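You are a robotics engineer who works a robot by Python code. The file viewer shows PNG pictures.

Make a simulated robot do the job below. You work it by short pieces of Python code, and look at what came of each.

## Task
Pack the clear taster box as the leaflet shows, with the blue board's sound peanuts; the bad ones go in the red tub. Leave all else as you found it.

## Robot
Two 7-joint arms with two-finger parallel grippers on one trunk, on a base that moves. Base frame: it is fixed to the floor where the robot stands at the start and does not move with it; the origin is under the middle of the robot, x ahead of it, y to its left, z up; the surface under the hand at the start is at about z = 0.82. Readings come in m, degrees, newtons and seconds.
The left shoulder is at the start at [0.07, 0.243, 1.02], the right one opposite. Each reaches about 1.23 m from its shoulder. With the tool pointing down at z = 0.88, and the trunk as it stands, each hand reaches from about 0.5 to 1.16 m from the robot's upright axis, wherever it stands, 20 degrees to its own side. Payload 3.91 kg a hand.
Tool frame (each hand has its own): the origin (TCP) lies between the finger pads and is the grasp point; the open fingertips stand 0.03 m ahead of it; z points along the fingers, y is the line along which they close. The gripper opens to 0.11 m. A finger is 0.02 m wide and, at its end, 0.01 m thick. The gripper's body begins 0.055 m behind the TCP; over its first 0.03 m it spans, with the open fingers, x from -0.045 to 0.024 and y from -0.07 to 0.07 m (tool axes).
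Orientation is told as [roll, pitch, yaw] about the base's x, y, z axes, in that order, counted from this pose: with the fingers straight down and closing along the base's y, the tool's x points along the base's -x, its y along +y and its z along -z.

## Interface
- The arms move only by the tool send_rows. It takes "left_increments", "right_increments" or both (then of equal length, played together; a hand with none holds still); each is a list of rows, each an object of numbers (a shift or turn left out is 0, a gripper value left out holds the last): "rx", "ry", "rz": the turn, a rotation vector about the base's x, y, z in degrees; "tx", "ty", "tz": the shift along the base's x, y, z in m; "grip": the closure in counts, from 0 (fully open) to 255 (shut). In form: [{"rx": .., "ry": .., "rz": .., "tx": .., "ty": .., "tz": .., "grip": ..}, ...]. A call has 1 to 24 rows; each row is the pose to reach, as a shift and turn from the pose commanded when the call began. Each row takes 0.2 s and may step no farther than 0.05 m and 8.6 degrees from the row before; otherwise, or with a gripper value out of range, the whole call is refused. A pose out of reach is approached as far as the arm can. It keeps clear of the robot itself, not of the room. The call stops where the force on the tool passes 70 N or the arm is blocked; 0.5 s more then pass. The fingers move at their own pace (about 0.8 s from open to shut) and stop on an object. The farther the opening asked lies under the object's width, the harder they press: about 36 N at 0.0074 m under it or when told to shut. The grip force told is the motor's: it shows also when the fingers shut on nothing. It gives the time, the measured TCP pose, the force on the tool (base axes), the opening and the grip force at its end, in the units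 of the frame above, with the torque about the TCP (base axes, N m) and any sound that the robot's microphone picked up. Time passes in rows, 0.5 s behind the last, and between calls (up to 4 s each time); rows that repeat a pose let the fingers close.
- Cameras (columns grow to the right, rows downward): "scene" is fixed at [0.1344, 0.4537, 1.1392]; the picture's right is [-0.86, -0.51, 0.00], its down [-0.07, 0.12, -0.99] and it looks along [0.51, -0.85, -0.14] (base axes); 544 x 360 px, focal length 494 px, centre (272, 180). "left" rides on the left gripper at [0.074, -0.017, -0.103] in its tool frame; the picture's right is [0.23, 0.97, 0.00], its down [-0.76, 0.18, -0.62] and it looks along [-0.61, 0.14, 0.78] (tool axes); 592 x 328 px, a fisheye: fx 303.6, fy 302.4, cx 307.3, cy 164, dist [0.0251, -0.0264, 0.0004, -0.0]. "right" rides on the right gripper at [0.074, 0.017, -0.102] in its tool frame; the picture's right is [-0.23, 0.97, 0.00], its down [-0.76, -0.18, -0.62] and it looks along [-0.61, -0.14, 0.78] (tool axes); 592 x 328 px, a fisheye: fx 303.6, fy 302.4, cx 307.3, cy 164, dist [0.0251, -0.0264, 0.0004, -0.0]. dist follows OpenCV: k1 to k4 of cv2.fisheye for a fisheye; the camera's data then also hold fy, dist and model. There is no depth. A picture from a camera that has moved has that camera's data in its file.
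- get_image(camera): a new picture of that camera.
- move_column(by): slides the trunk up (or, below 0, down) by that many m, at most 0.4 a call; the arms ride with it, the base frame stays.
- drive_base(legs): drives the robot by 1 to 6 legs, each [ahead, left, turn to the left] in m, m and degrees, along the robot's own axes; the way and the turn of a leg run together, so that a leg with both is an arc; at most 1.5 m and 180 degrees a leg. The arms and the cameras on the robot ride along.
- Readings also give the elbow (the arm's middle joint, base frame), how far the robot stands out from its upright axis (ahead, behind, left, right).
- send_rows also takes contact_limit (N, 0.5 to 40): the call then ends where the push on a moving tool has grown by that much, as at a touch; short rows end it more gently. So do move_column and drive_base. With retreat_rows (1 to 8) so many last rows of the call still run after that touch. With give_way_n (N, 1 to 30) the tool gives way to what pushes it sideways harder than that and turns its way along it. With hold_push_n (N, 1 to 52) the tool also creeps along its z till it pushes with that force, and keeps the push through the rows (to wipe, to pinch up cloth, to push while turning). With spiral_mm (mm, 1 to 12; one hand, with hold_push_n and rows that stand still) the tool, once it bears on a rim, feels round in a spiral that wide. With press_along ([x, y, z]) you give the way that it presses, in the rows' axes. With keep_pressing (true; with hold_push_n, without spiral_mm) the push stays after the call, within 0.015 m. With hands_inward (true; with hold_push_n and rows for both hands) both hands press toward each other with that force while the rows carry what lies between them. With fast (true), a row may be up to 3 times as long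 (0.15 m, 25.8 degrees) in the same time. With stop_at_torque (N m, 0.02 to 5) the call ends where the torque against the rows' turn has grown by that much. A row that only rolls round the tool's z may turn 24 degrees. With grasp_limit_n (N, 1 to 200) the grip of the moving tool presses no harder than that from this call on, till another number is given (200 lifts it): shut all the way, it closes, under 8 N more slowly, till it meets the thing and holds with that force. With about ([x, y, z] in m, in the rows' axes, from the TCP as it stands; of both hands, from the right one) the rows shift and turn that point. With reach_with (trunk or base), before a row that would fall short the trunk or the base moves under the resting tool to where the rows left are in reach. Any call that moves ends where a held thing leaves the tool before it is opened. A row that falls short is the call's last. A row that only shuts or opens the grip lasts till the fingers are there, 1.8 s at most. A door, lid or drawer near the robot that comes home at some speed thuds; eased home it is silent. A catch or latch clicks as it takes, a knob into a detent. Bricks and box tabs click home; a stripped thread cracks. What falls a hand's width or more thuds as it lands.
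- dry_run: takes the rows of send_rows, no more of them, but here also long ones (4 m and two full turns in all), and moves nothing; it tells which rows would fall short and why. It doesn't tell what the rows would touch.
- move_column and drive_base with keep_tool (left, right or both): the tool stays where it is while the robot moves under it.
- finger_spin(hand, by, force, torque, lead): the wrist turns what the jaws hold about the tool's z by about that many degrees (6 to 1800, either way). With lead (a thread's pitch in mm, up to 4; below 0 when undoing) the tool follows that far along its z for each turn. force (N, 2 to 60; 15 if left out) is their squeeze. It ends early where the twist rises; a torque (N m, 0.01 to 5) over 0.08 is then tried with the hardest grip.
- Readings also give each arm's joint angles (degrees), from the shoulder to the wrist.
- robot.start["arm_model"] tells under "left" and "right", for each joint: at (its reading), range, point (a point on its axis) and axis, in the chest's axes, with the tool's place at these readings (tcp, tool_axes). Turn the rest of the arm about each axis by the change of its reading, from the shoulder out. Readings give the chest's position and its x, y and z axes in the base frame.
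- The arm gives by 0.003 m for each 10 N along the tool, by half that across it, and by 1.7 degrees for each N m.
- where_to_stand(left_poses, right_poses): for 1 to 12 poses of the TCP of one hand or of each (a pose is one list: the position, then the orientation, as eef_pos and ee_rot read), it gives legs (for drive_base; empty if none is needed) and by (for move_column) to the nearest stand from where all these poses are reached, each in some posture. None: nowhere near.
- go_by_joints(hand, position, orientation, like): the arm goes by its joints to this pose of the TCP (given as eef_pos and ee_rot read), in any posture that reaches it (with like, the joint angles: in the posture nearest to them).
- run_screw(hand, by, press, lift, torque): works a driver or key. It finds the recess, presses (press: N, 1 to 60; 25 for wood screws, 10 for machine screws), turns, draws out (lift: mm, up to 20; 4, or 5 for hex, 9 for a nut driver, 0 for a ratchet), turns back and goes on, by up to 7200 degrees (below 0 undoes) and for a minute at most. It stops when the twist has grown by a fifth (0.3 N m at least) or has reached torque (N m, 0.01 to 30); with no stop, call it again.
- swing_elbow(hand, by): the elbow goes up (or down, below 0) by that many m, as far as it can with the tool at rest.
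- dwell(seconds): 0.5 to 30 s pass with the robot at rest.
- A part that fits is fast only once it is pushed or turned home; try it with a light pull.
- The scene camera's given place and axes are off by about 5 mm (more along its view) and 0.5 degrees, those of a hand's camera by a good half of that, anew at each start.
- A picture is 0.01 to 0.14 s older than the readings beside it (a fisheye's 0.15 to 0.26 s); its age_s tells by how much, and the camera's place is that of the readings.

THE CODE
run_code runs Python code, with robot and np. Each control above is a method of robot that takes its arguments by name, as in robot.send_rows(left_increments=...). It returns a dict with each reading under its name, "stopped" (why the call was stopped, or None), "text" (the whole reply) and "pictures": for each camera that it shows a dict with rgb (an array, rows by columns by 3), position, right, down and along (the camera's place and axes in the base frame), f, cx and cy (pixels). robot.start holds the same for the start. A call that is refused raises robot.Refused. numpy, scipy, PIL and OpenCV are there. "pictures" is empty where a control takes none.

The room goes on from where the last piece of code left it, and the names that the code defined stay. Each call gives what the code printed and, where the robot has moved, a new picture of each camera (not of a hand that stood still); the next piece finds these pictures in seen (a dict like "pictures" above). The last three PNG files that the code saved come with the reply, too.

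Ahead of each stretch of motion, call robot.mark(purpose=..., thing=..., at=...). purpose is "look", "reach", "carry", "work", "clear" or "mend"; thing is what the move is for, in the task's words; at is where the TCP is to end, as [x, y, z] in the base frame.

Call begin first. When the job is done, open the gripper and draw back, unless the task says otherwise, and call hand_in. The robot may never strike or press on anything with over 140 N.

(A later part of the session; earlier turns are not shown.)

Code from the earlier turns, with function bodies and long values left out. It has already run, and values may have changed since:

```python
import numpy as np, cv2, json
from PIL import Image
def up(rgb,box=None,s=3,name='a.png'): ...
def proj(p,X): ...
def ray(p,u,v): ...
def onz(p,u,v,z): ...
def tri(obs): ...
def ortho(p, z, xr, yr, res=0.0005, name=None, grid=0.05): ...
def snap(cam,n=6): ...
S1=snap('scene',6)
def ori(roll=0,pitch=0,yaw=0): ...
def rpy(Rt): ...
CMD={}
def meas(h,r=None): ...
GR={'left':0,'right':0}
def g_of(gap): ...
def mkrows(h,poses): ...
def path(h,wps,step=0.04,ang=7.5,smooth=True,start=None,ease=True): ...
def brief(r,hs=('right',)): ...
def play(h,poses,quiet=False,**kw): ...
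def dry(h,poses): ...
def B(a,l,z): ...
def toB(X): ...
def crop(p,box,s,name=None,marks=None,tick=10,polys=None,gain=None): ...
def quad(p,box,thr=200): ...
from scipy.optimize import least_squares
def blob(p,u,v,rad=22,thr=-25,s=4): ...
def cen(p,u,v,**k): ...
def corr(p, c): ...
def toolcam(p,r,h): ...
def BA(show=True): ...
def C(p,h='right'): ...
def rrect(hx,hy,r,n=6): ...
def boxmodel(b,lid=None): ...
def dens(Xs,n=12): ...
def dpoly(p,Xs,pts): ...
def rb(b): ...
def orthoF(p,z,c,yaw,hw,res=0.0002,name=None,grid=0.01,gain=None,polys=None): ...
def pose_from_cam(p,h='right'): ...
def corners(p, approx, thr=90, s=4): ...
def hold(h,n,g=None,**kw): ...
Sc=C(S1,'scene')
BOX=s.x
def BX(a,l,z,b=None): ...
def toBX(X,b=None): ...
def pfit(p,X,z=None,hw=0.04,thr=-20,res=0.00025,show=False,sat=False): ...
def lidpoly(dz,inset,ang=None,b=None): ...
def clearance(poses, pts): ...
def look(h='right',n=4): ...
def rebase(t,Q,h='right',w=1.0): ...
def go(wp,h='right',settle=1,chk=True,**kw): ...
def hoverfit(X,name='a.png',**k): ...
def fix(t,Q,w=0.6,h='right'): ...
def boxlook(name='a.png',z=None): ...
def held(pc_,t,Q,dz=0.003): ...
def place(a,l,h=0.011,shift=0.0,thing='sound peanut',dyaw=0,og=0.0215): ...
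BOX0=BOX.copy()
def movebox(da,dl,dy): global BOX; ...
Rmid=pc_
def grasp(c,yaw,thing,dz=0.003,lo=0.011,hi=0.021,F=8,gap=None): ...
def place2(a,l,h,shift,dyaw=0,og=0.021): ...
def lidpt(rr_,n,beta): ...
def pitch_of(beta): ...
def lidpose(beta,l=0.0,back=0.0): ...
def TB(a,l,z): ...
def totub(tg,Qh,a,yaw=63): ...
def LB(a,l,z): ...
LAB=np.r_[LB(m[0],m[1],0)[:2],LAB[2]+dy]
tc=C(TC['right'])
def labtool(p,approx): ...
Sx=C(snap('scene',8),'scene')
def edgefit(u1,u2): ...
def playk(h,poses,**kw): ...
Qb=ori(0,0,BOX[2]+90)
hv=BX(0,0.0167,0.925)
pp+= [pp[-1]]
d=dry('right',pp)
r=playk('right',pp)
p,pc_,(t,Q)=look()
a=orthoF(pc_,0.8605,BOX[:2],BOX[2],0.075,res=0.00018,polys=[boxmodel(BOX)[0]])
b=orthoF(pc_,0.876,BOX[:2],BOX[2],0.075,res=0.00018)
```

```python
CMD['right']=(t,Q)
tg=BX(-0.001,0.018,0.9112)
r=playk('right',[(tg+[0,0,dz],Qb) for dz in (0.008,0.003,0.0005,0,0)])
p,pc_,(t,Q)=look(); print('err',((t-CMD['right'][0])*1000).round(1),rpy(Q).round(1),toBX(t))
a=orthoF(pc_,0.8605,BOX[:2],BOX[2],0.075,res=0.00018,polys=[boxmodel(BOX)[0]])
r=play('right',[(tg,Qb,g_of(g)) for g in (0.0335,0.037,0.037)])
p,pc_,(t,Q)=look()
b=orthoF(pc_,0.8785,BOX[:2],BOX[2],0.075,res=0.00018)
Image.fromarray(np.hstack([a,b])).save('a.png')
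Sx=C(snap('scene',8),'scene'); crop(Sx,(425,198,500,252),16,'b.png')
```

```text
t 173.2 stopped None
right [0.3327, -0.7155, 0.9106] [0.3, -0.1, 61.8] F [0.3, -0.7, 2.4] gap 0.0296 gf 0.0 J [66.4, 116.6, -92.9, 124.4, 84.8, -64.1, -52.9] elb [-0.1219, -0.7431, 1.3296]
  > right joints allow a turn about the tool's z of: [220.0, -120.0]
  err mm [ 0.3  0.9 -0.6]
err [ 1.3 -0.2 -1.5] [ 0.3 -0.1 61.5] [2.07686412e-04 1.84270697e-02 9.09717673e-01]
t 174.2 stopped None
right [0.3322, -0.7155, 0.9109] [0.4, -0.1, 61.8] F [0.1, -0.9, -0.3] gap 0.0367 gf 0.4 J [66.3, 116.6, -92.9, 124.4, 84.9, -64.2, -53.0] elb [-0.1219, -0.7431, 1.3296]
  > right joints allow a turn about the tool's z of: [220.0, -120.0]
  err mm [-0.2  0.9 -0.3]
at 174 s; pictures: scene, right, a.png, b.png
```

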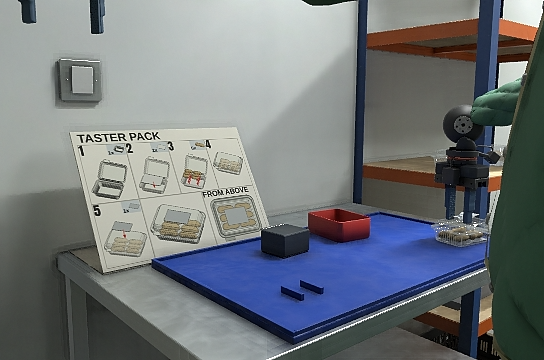

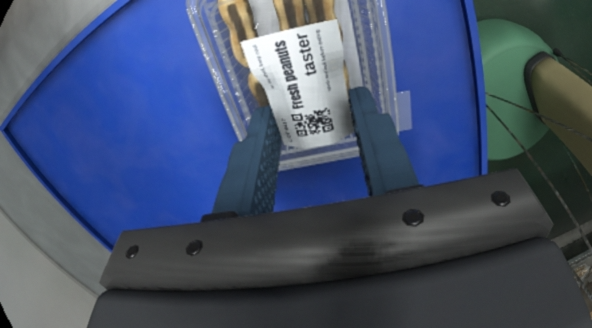

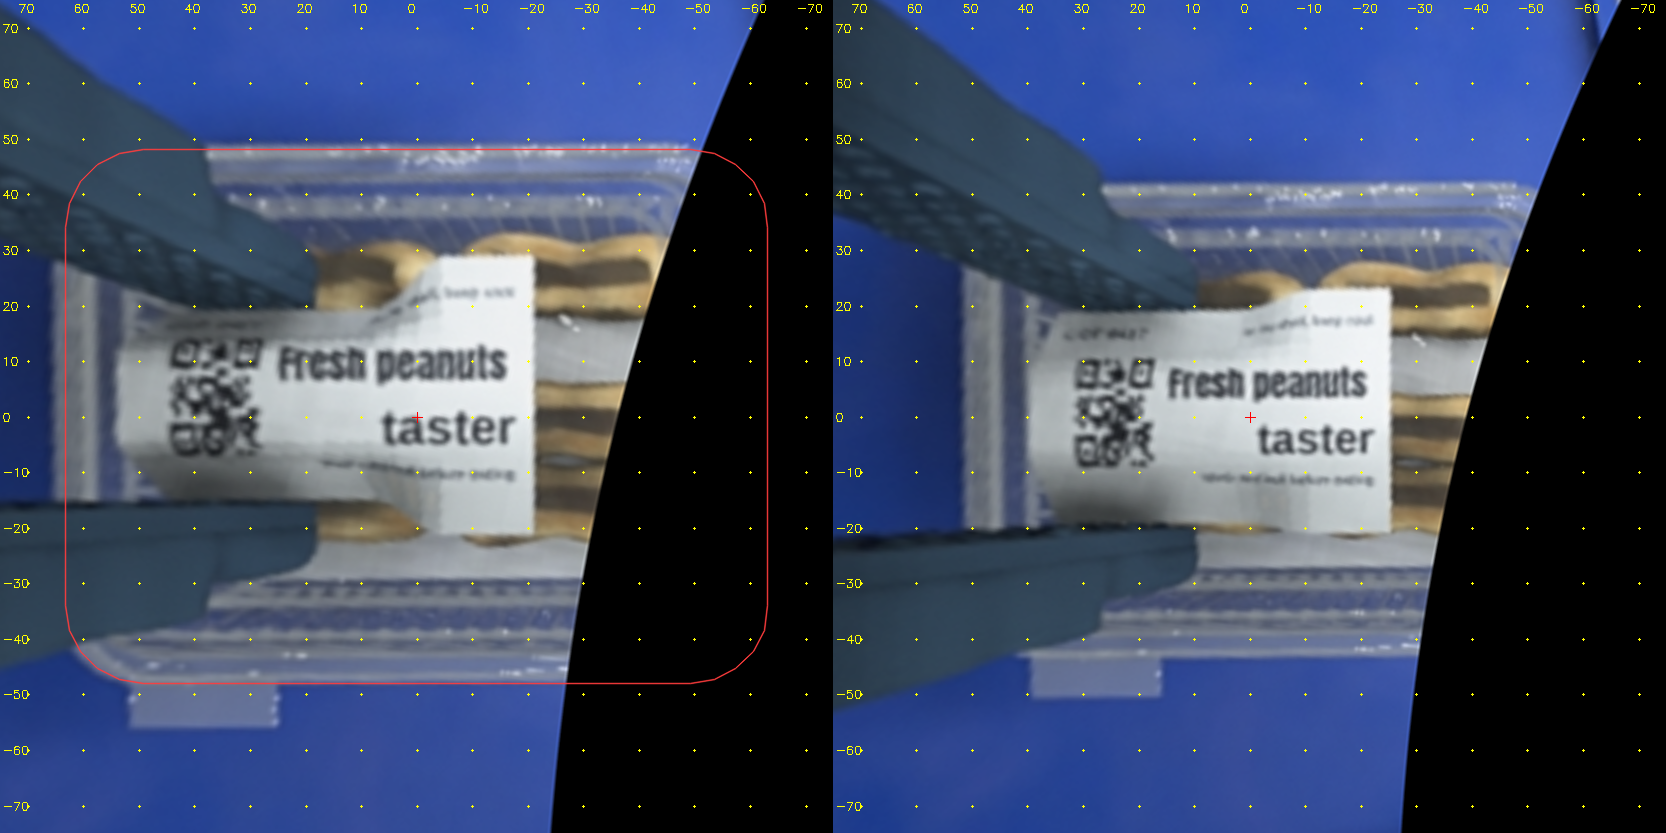

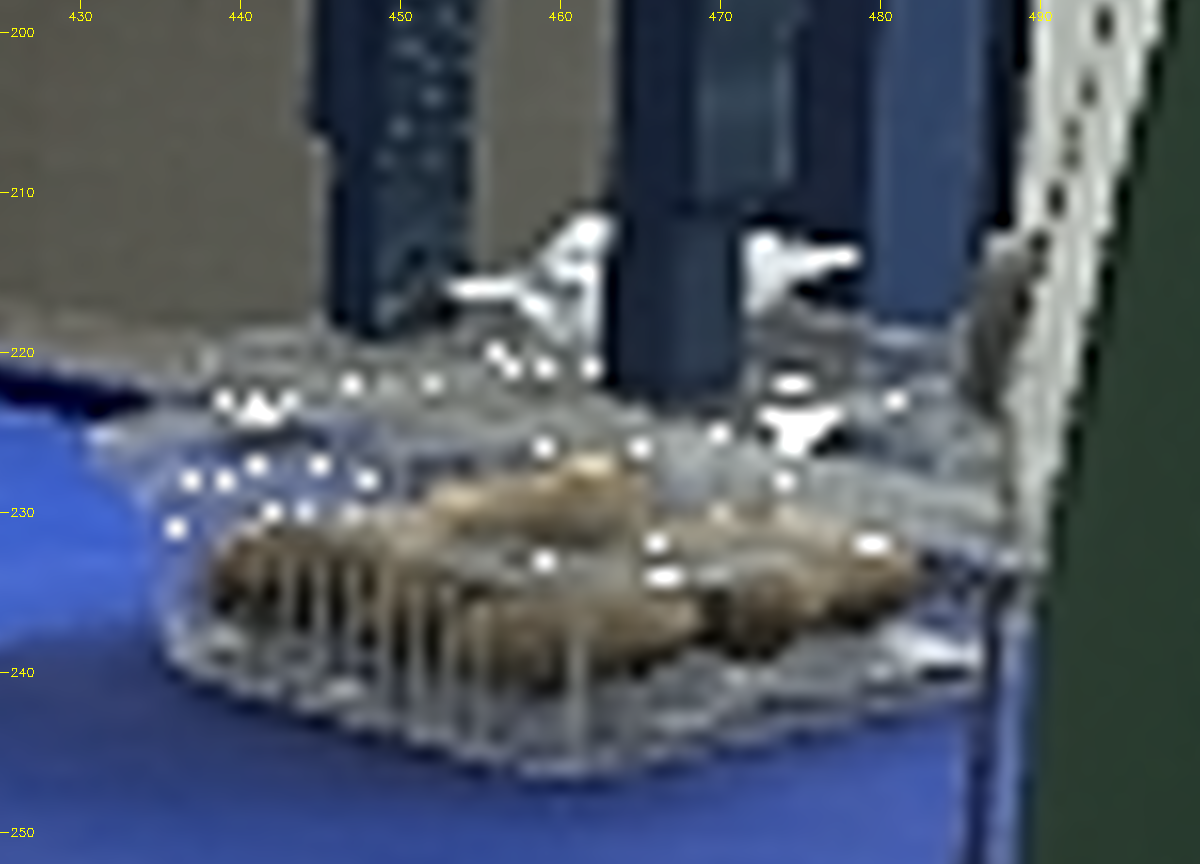

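```python
t2=tg+[0,0,0.001]
r=play('right',[(t2,Qb,g_of(g)) for g in (0.041,0.046,0.046)]+[(t2+[0,0,0.004],Qb,None),(t2+[0,0,0.010],Qb,None)])
p,pc_,(t,Q)=look(); print(toBX(t)); Rl5=pc_
a=orthoF(pc_,0.8605,BOX[:2],BOX[2],0.075,res=0.00018,polys=[boxmodel(BOX)[0]])
b=orthoF(pc_,0.877,BOX[:2],BOX[2],0.075,res=0.00018)
Image.fromarray(np.hstack([a,b])).save('a.png')
Sx=C(snap('scene',8),'scene'); crop(Sx,(425,198,500,252),16,'b.png')
```

```text
t 175.5 stopped None
right [0.3321, -0.7156, 0.9227] [0.3, 0.1, 61.8] F [-0.4, 0.4, 0.1] gap 0.0455 gf 0.0 J [66.3, 117.1, -91.7, 124.9, 85.5, -65.2, -53.1] elb [-0.1239, -0.7382, 1.3302]
  > right joints allow a turn about the tool's z of: [220.0, -110.0]
  err mm [-0.3  0.8  0.5]
[-0.00174996  0.01994101  0.92179983]
at 176 s; pictures: scene, right, a.png, b.png
```

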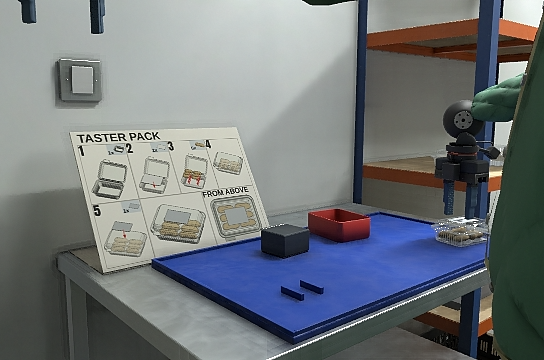

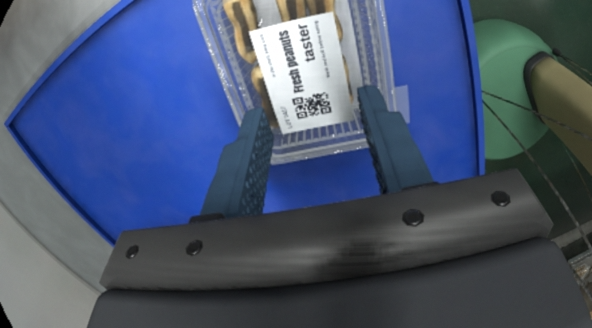

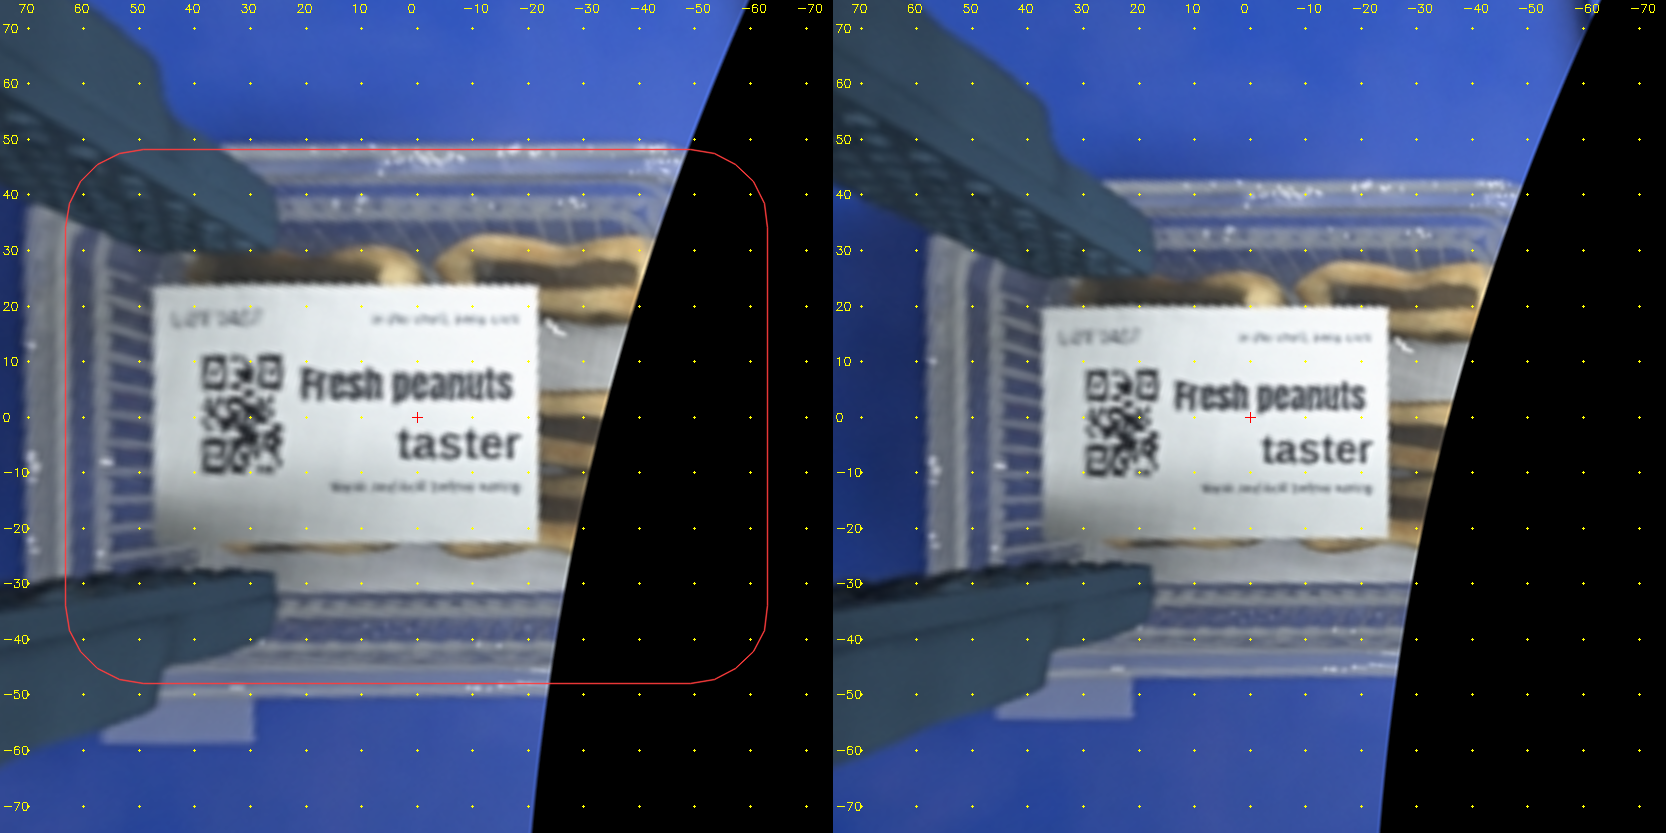

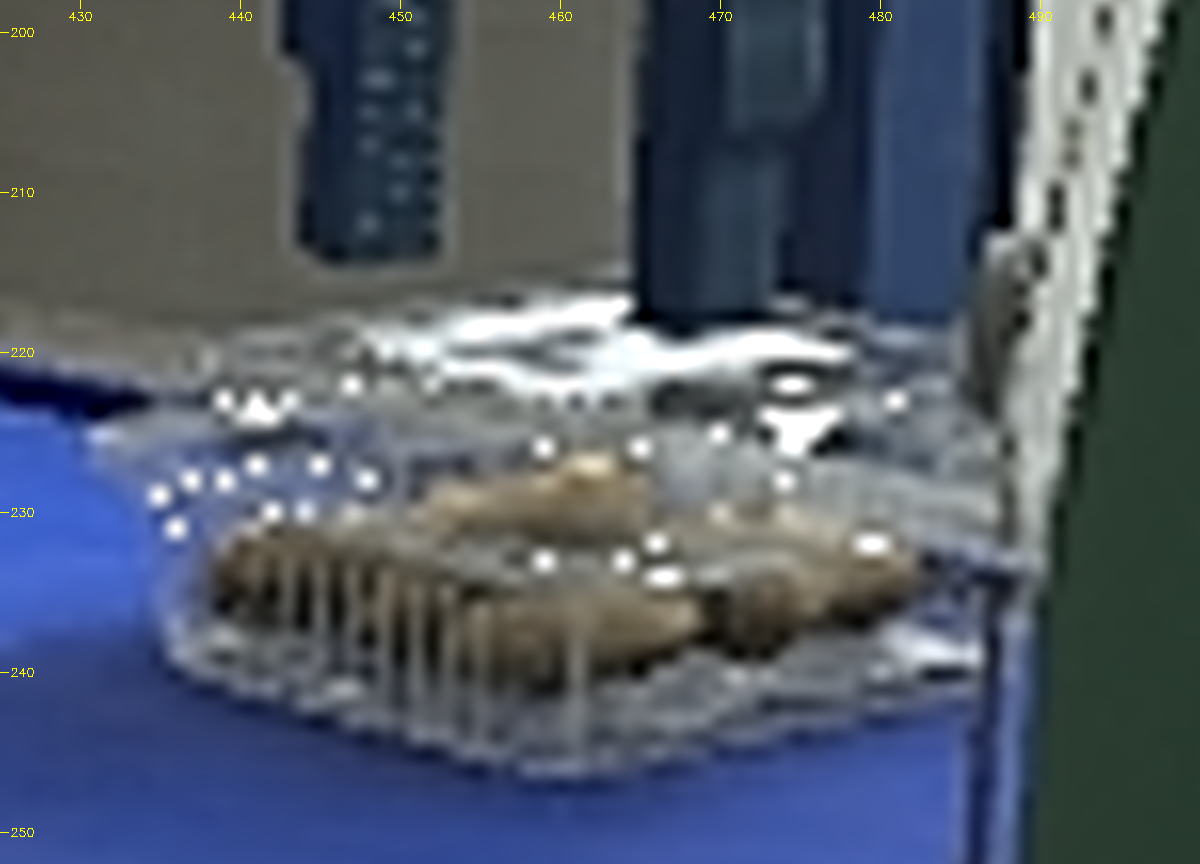

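```python
fix(t,Q,0.3)
gp=g_of(0.009)
robot.mark(purpose="work", thing="label", at=BX(-0.001,0.020,0.910).tolist())
def dab(l,first=False):
    top=BX(-0.001,l,0.9135)
    if first: rows=[(BX(-0.001,l,0.922),Qb,g_of(0.028)),(BX(-0.001,l,0.921),Qb,gp),(BX(-0.001,l,0.917),Qb,gp),(top,Qb,gp)]
    else:
        p0=CMD['right'][0]; rows=[(np.r_[p0[:2],0.917],Qb,None),(BX(-0.001,l,0.918),Qb,None),(top,Qb,None)]
    r=play('right',rows,quiet=True,grasp_limit_n=30)
    r=hold('right',5,hold_push_n=8)
    m=meas('right')[0]; CMD['right']=(np.r_[top[:2],m[2]-0.0003*r['right_ft_force'][2]],Qb)
    return r
r=dab(0.021,True)
p,pc_,(t,Q)=look(); up(p['rgb'],(190,0,450,200),3,'a.png')
```

```text
t 178.0 stopped None
right [0.334, -0.7132, 0.9113] [0.2, 0.1, 61.8] F [-0.1, 1.7, 9.1] gap 0.0099 gf 0.3 J [65.6, 116.3, -92.5, 124.6, 84.5, -63.8, -52.4] elb [-0.1191, -0.7446, 1.3286]
  > right joints allow a turn about the tool's z of: [220.0, -120.0]
  err mm [ 0.2  0.6 -2.2]
at 178 s; pictures: scene, right, a.png
```

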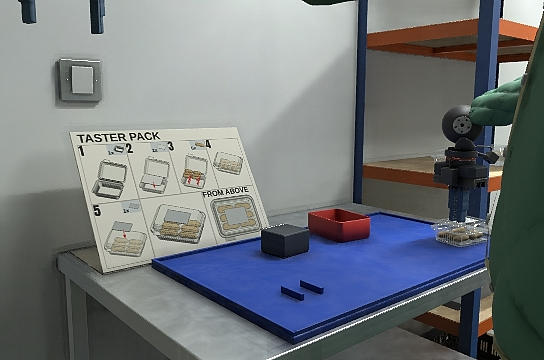

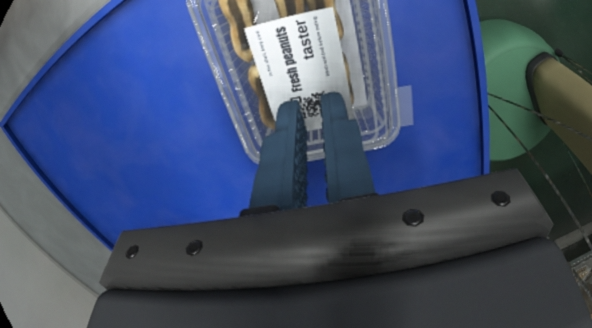

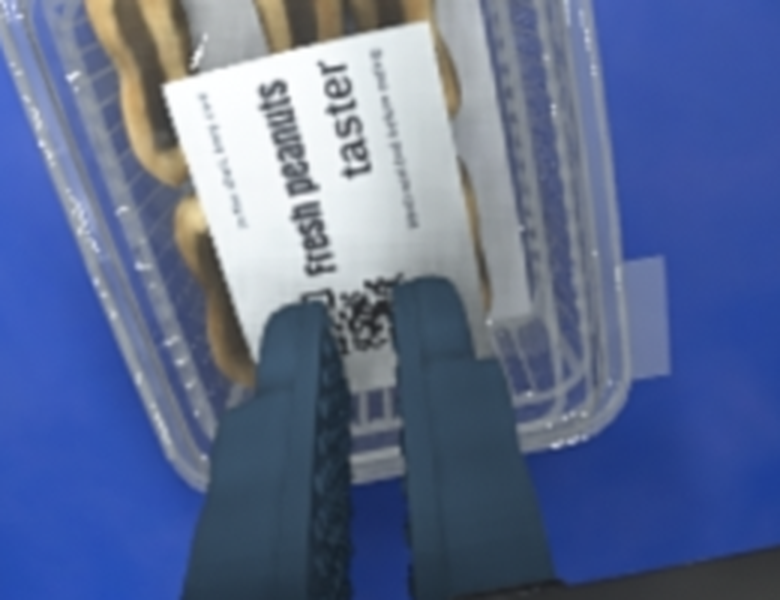

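```python
robot.mark(purpose="work", thing="label", at=BX(-0.001,0.002,0.910).tolist())
r=dab(0.002)
robot.mark(purpose="work", thing="label", at=BX(-0.001,-0.017,0.910).tolist())
r=dab(-0.017)
p,pc_,(t,Q)=look(); up(p['rgb'],(190,0,450,200),3,'b.png')
up_=BX(-0.001,-0.035,0.99)
robot.mark(purpose="clear", thing="taster box", at=up_.tolist())
r=go([(BX(-0.001,-0.017,0.93),Qb,g_of(0.02)),(up_,Qb,0)],step=0.03,settle=2)
p,pc_,(t,Q)=look(); print(toBX(t)); Rend=pc_
a=orthoF(pc_,0.8605,BOX[:2],BOX[2],0.075,res=0.00018,polys=[boxmodel(BOX)[0]])
b=orthoF(pc_,0.877,BOX[:2],BOX[2],0.075,res=0.00018)
Image.fromarray(np.hstack([a,b])).save('a.png')
Sx=C(snap('scene',8),'scene'); crop(Sx,(425,198,500,252),16,'c.png')
```

```text
t 180.4 stopped None
right [0.3253, -0.7303, 0.9108] [0.0, 0.1, 61.7] F [-0.4, 1.1, 8.7] gap 0.0098 gf 0.1 J [65.0, 117.4, -92.5, 123.3, 85.6, -62.9, -55.0] elb [-0.1251, -0.737, 1.3333]
  > right joints allow a turn about the tool's z of: [220.0, -110.0]
  err mm [ 0.6  0.2 -2.7]
t 182.8 stopped None
right [0.3151, -0.746, 0.9114] [0.1, 0.0, 61.7] F [0.1, -0.1, 8.5] gap 0.0099 gf 0.7 J [64.8, 118.6, -92.6, 122.2, 86.6, -62.5, -57.5] elb [-0.138, -0.7362, 1.3352]
  > right joints allow a turn about the tool's z of: [230.0, -110.0]
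  err mm [-0.5  1.2 -2.1]
t 184.4 stopped None
right [0.3049, -0.7611, 0.9892] [0.2, -0.1, 61.7] F [0.6, -0.4, 0.4] gap 0.1099 gf 0.0 J [65.6, 123.2, -85.1, 122.7, 92.7, -69.6, -62.1] elb [-0.1693, -0.7167, 1.3573]
  > right joints allow a turn about the tool's z of: [230.0, -110.0]
  err mm [-2.1  1.9 -0.8]
[-0.00362408 -0.03527393  0.98841452]
at 184 s; pictures: scene, right, b.png, a.png, c.png
```

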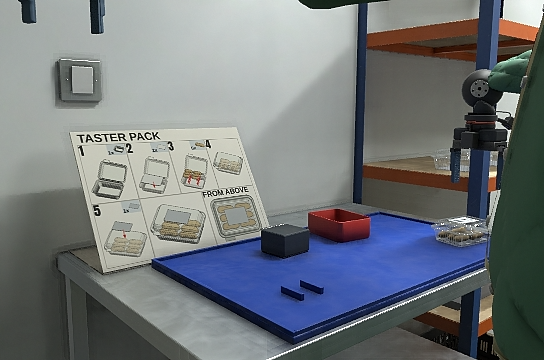

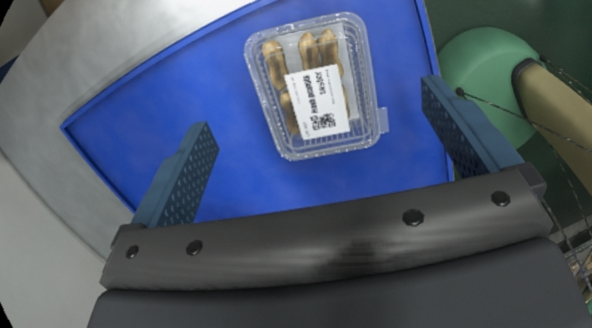

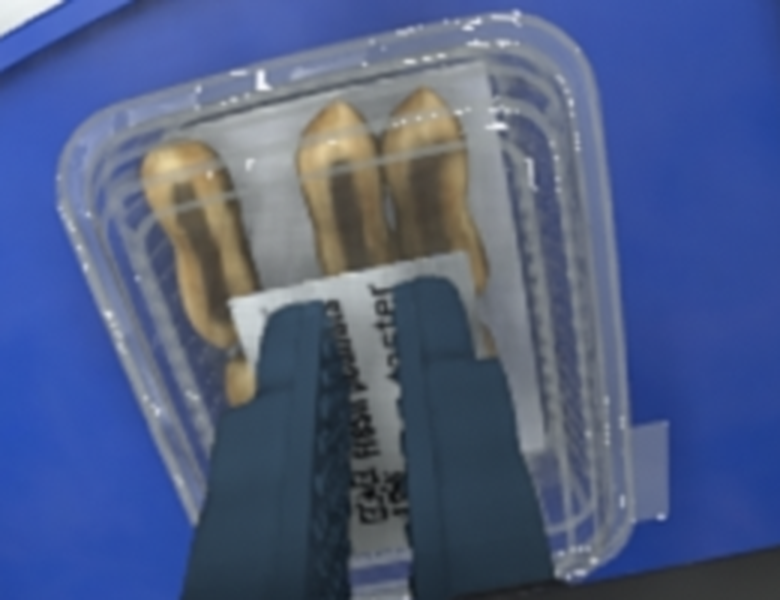

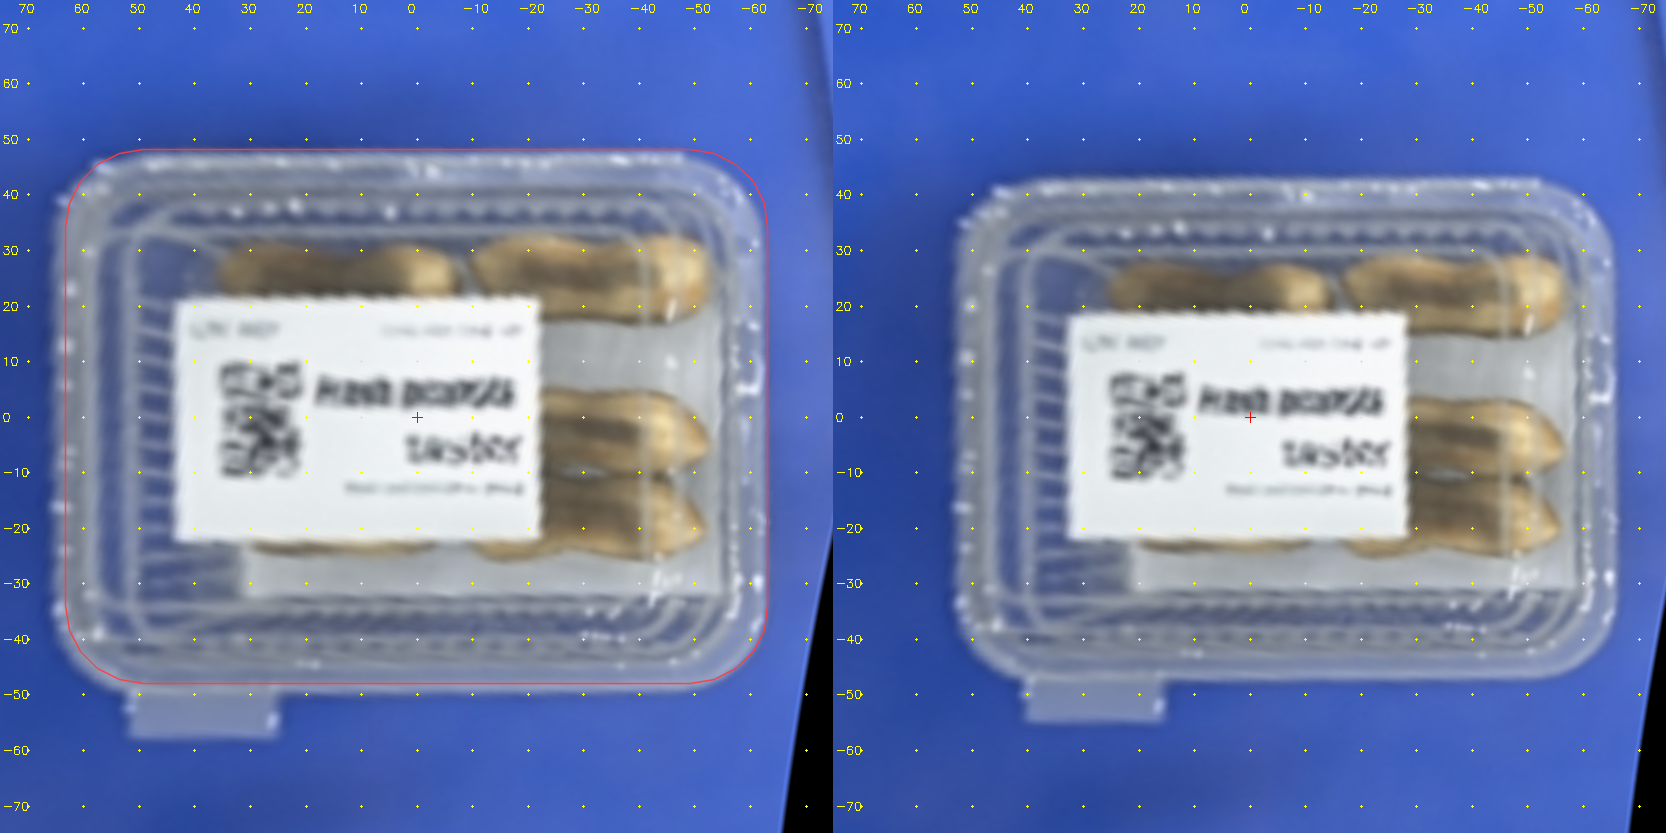

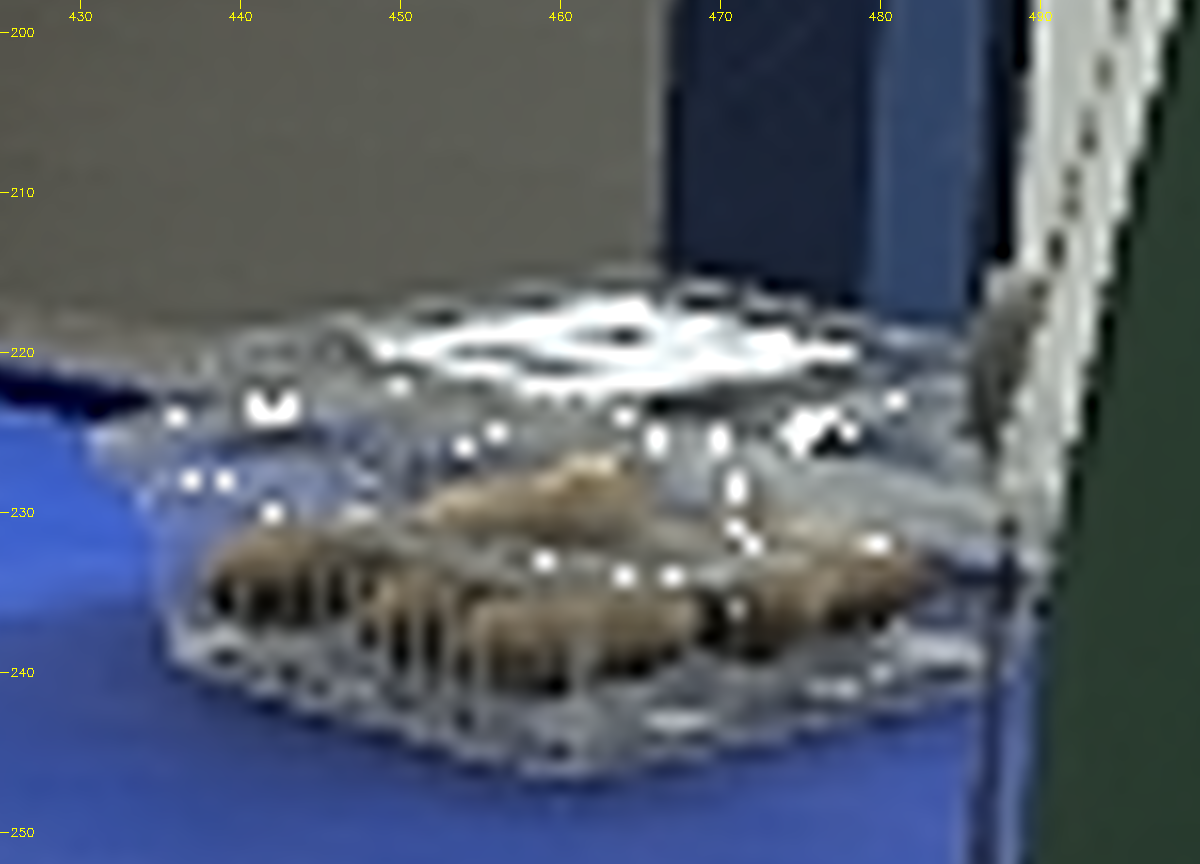

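```python
Se=snap('scene',6)
a=crop(S1,(50,110,500,350),3,tick=50); b=crop(Se,(50,110,500,350),3,tick=50); Image.fromarray(np.vstack([a,b])).save('a.png')
# leaflet plane, seen from the pass over the middle peanut
def leaf(p,l0,l1,s0,s1,res=0.0003):
    f=np.array([0.8718,0.821]); u=np.array([1.0129,1.0841])-f; u/=np.linalg.norm(u)
    ss=np.arange(s1,s0,-res); ls=np.arange(l1,l0,-res); Sg,Lg=np.meshgrid(ss,ls,indexing='ij')
    W=np.moveaxis(B(f[0]+u[0]*Sg,Lg,f[1]+u[1]*Sg),0,-1); uv=proj(p,W).astype(np.float32)
    return cv2.remap(p['rgb'],uv[...,0],uv[...,1],cv2.INTER_CUBIC)
Image.fromarray(np.hstack([leaf(Rmid,-0.30,-0.12,0.0,0.16),leaf(Sc,-0.30,-0.12,0.0,0.16)])).save('b.png')
print('box shift mm',((BOX[:2]-BOX0[:2])*1000).round(1),'turn',(BOX[2]-BOX0[2]).round(1))
```

```text
box shift mm [ 1.8 -1.7] turn -1.0
at 184 s; pictures: a.png, b.png
```

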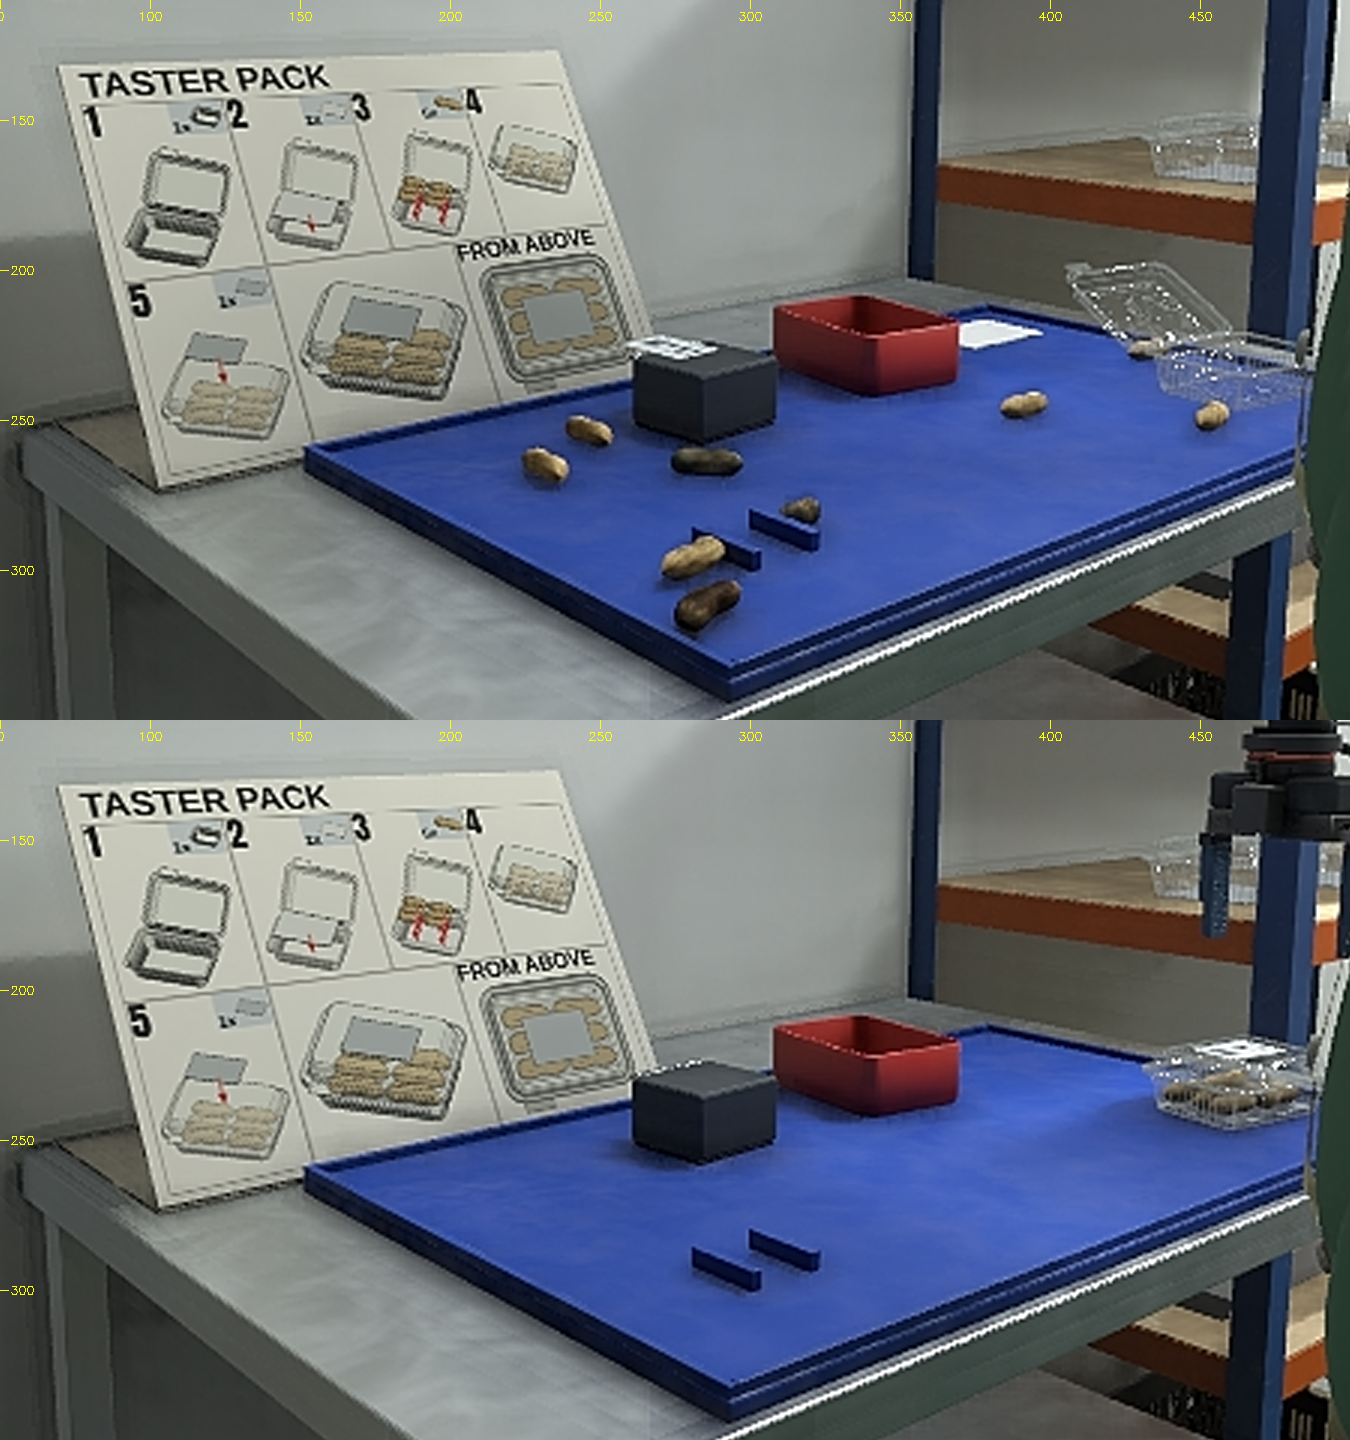

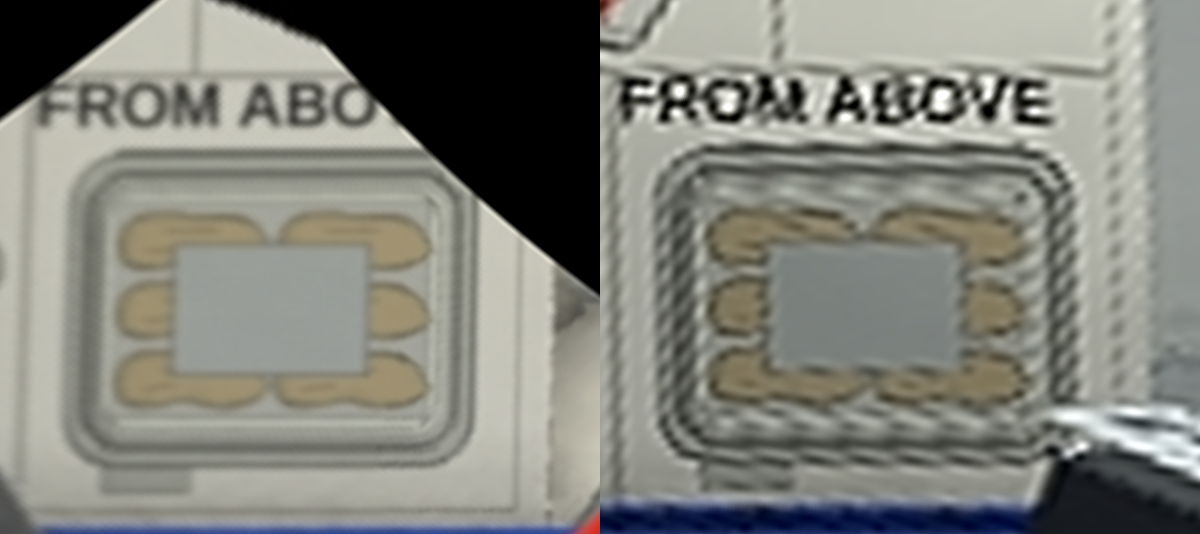

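Request:
hand_in()

```text
Handed in.
```

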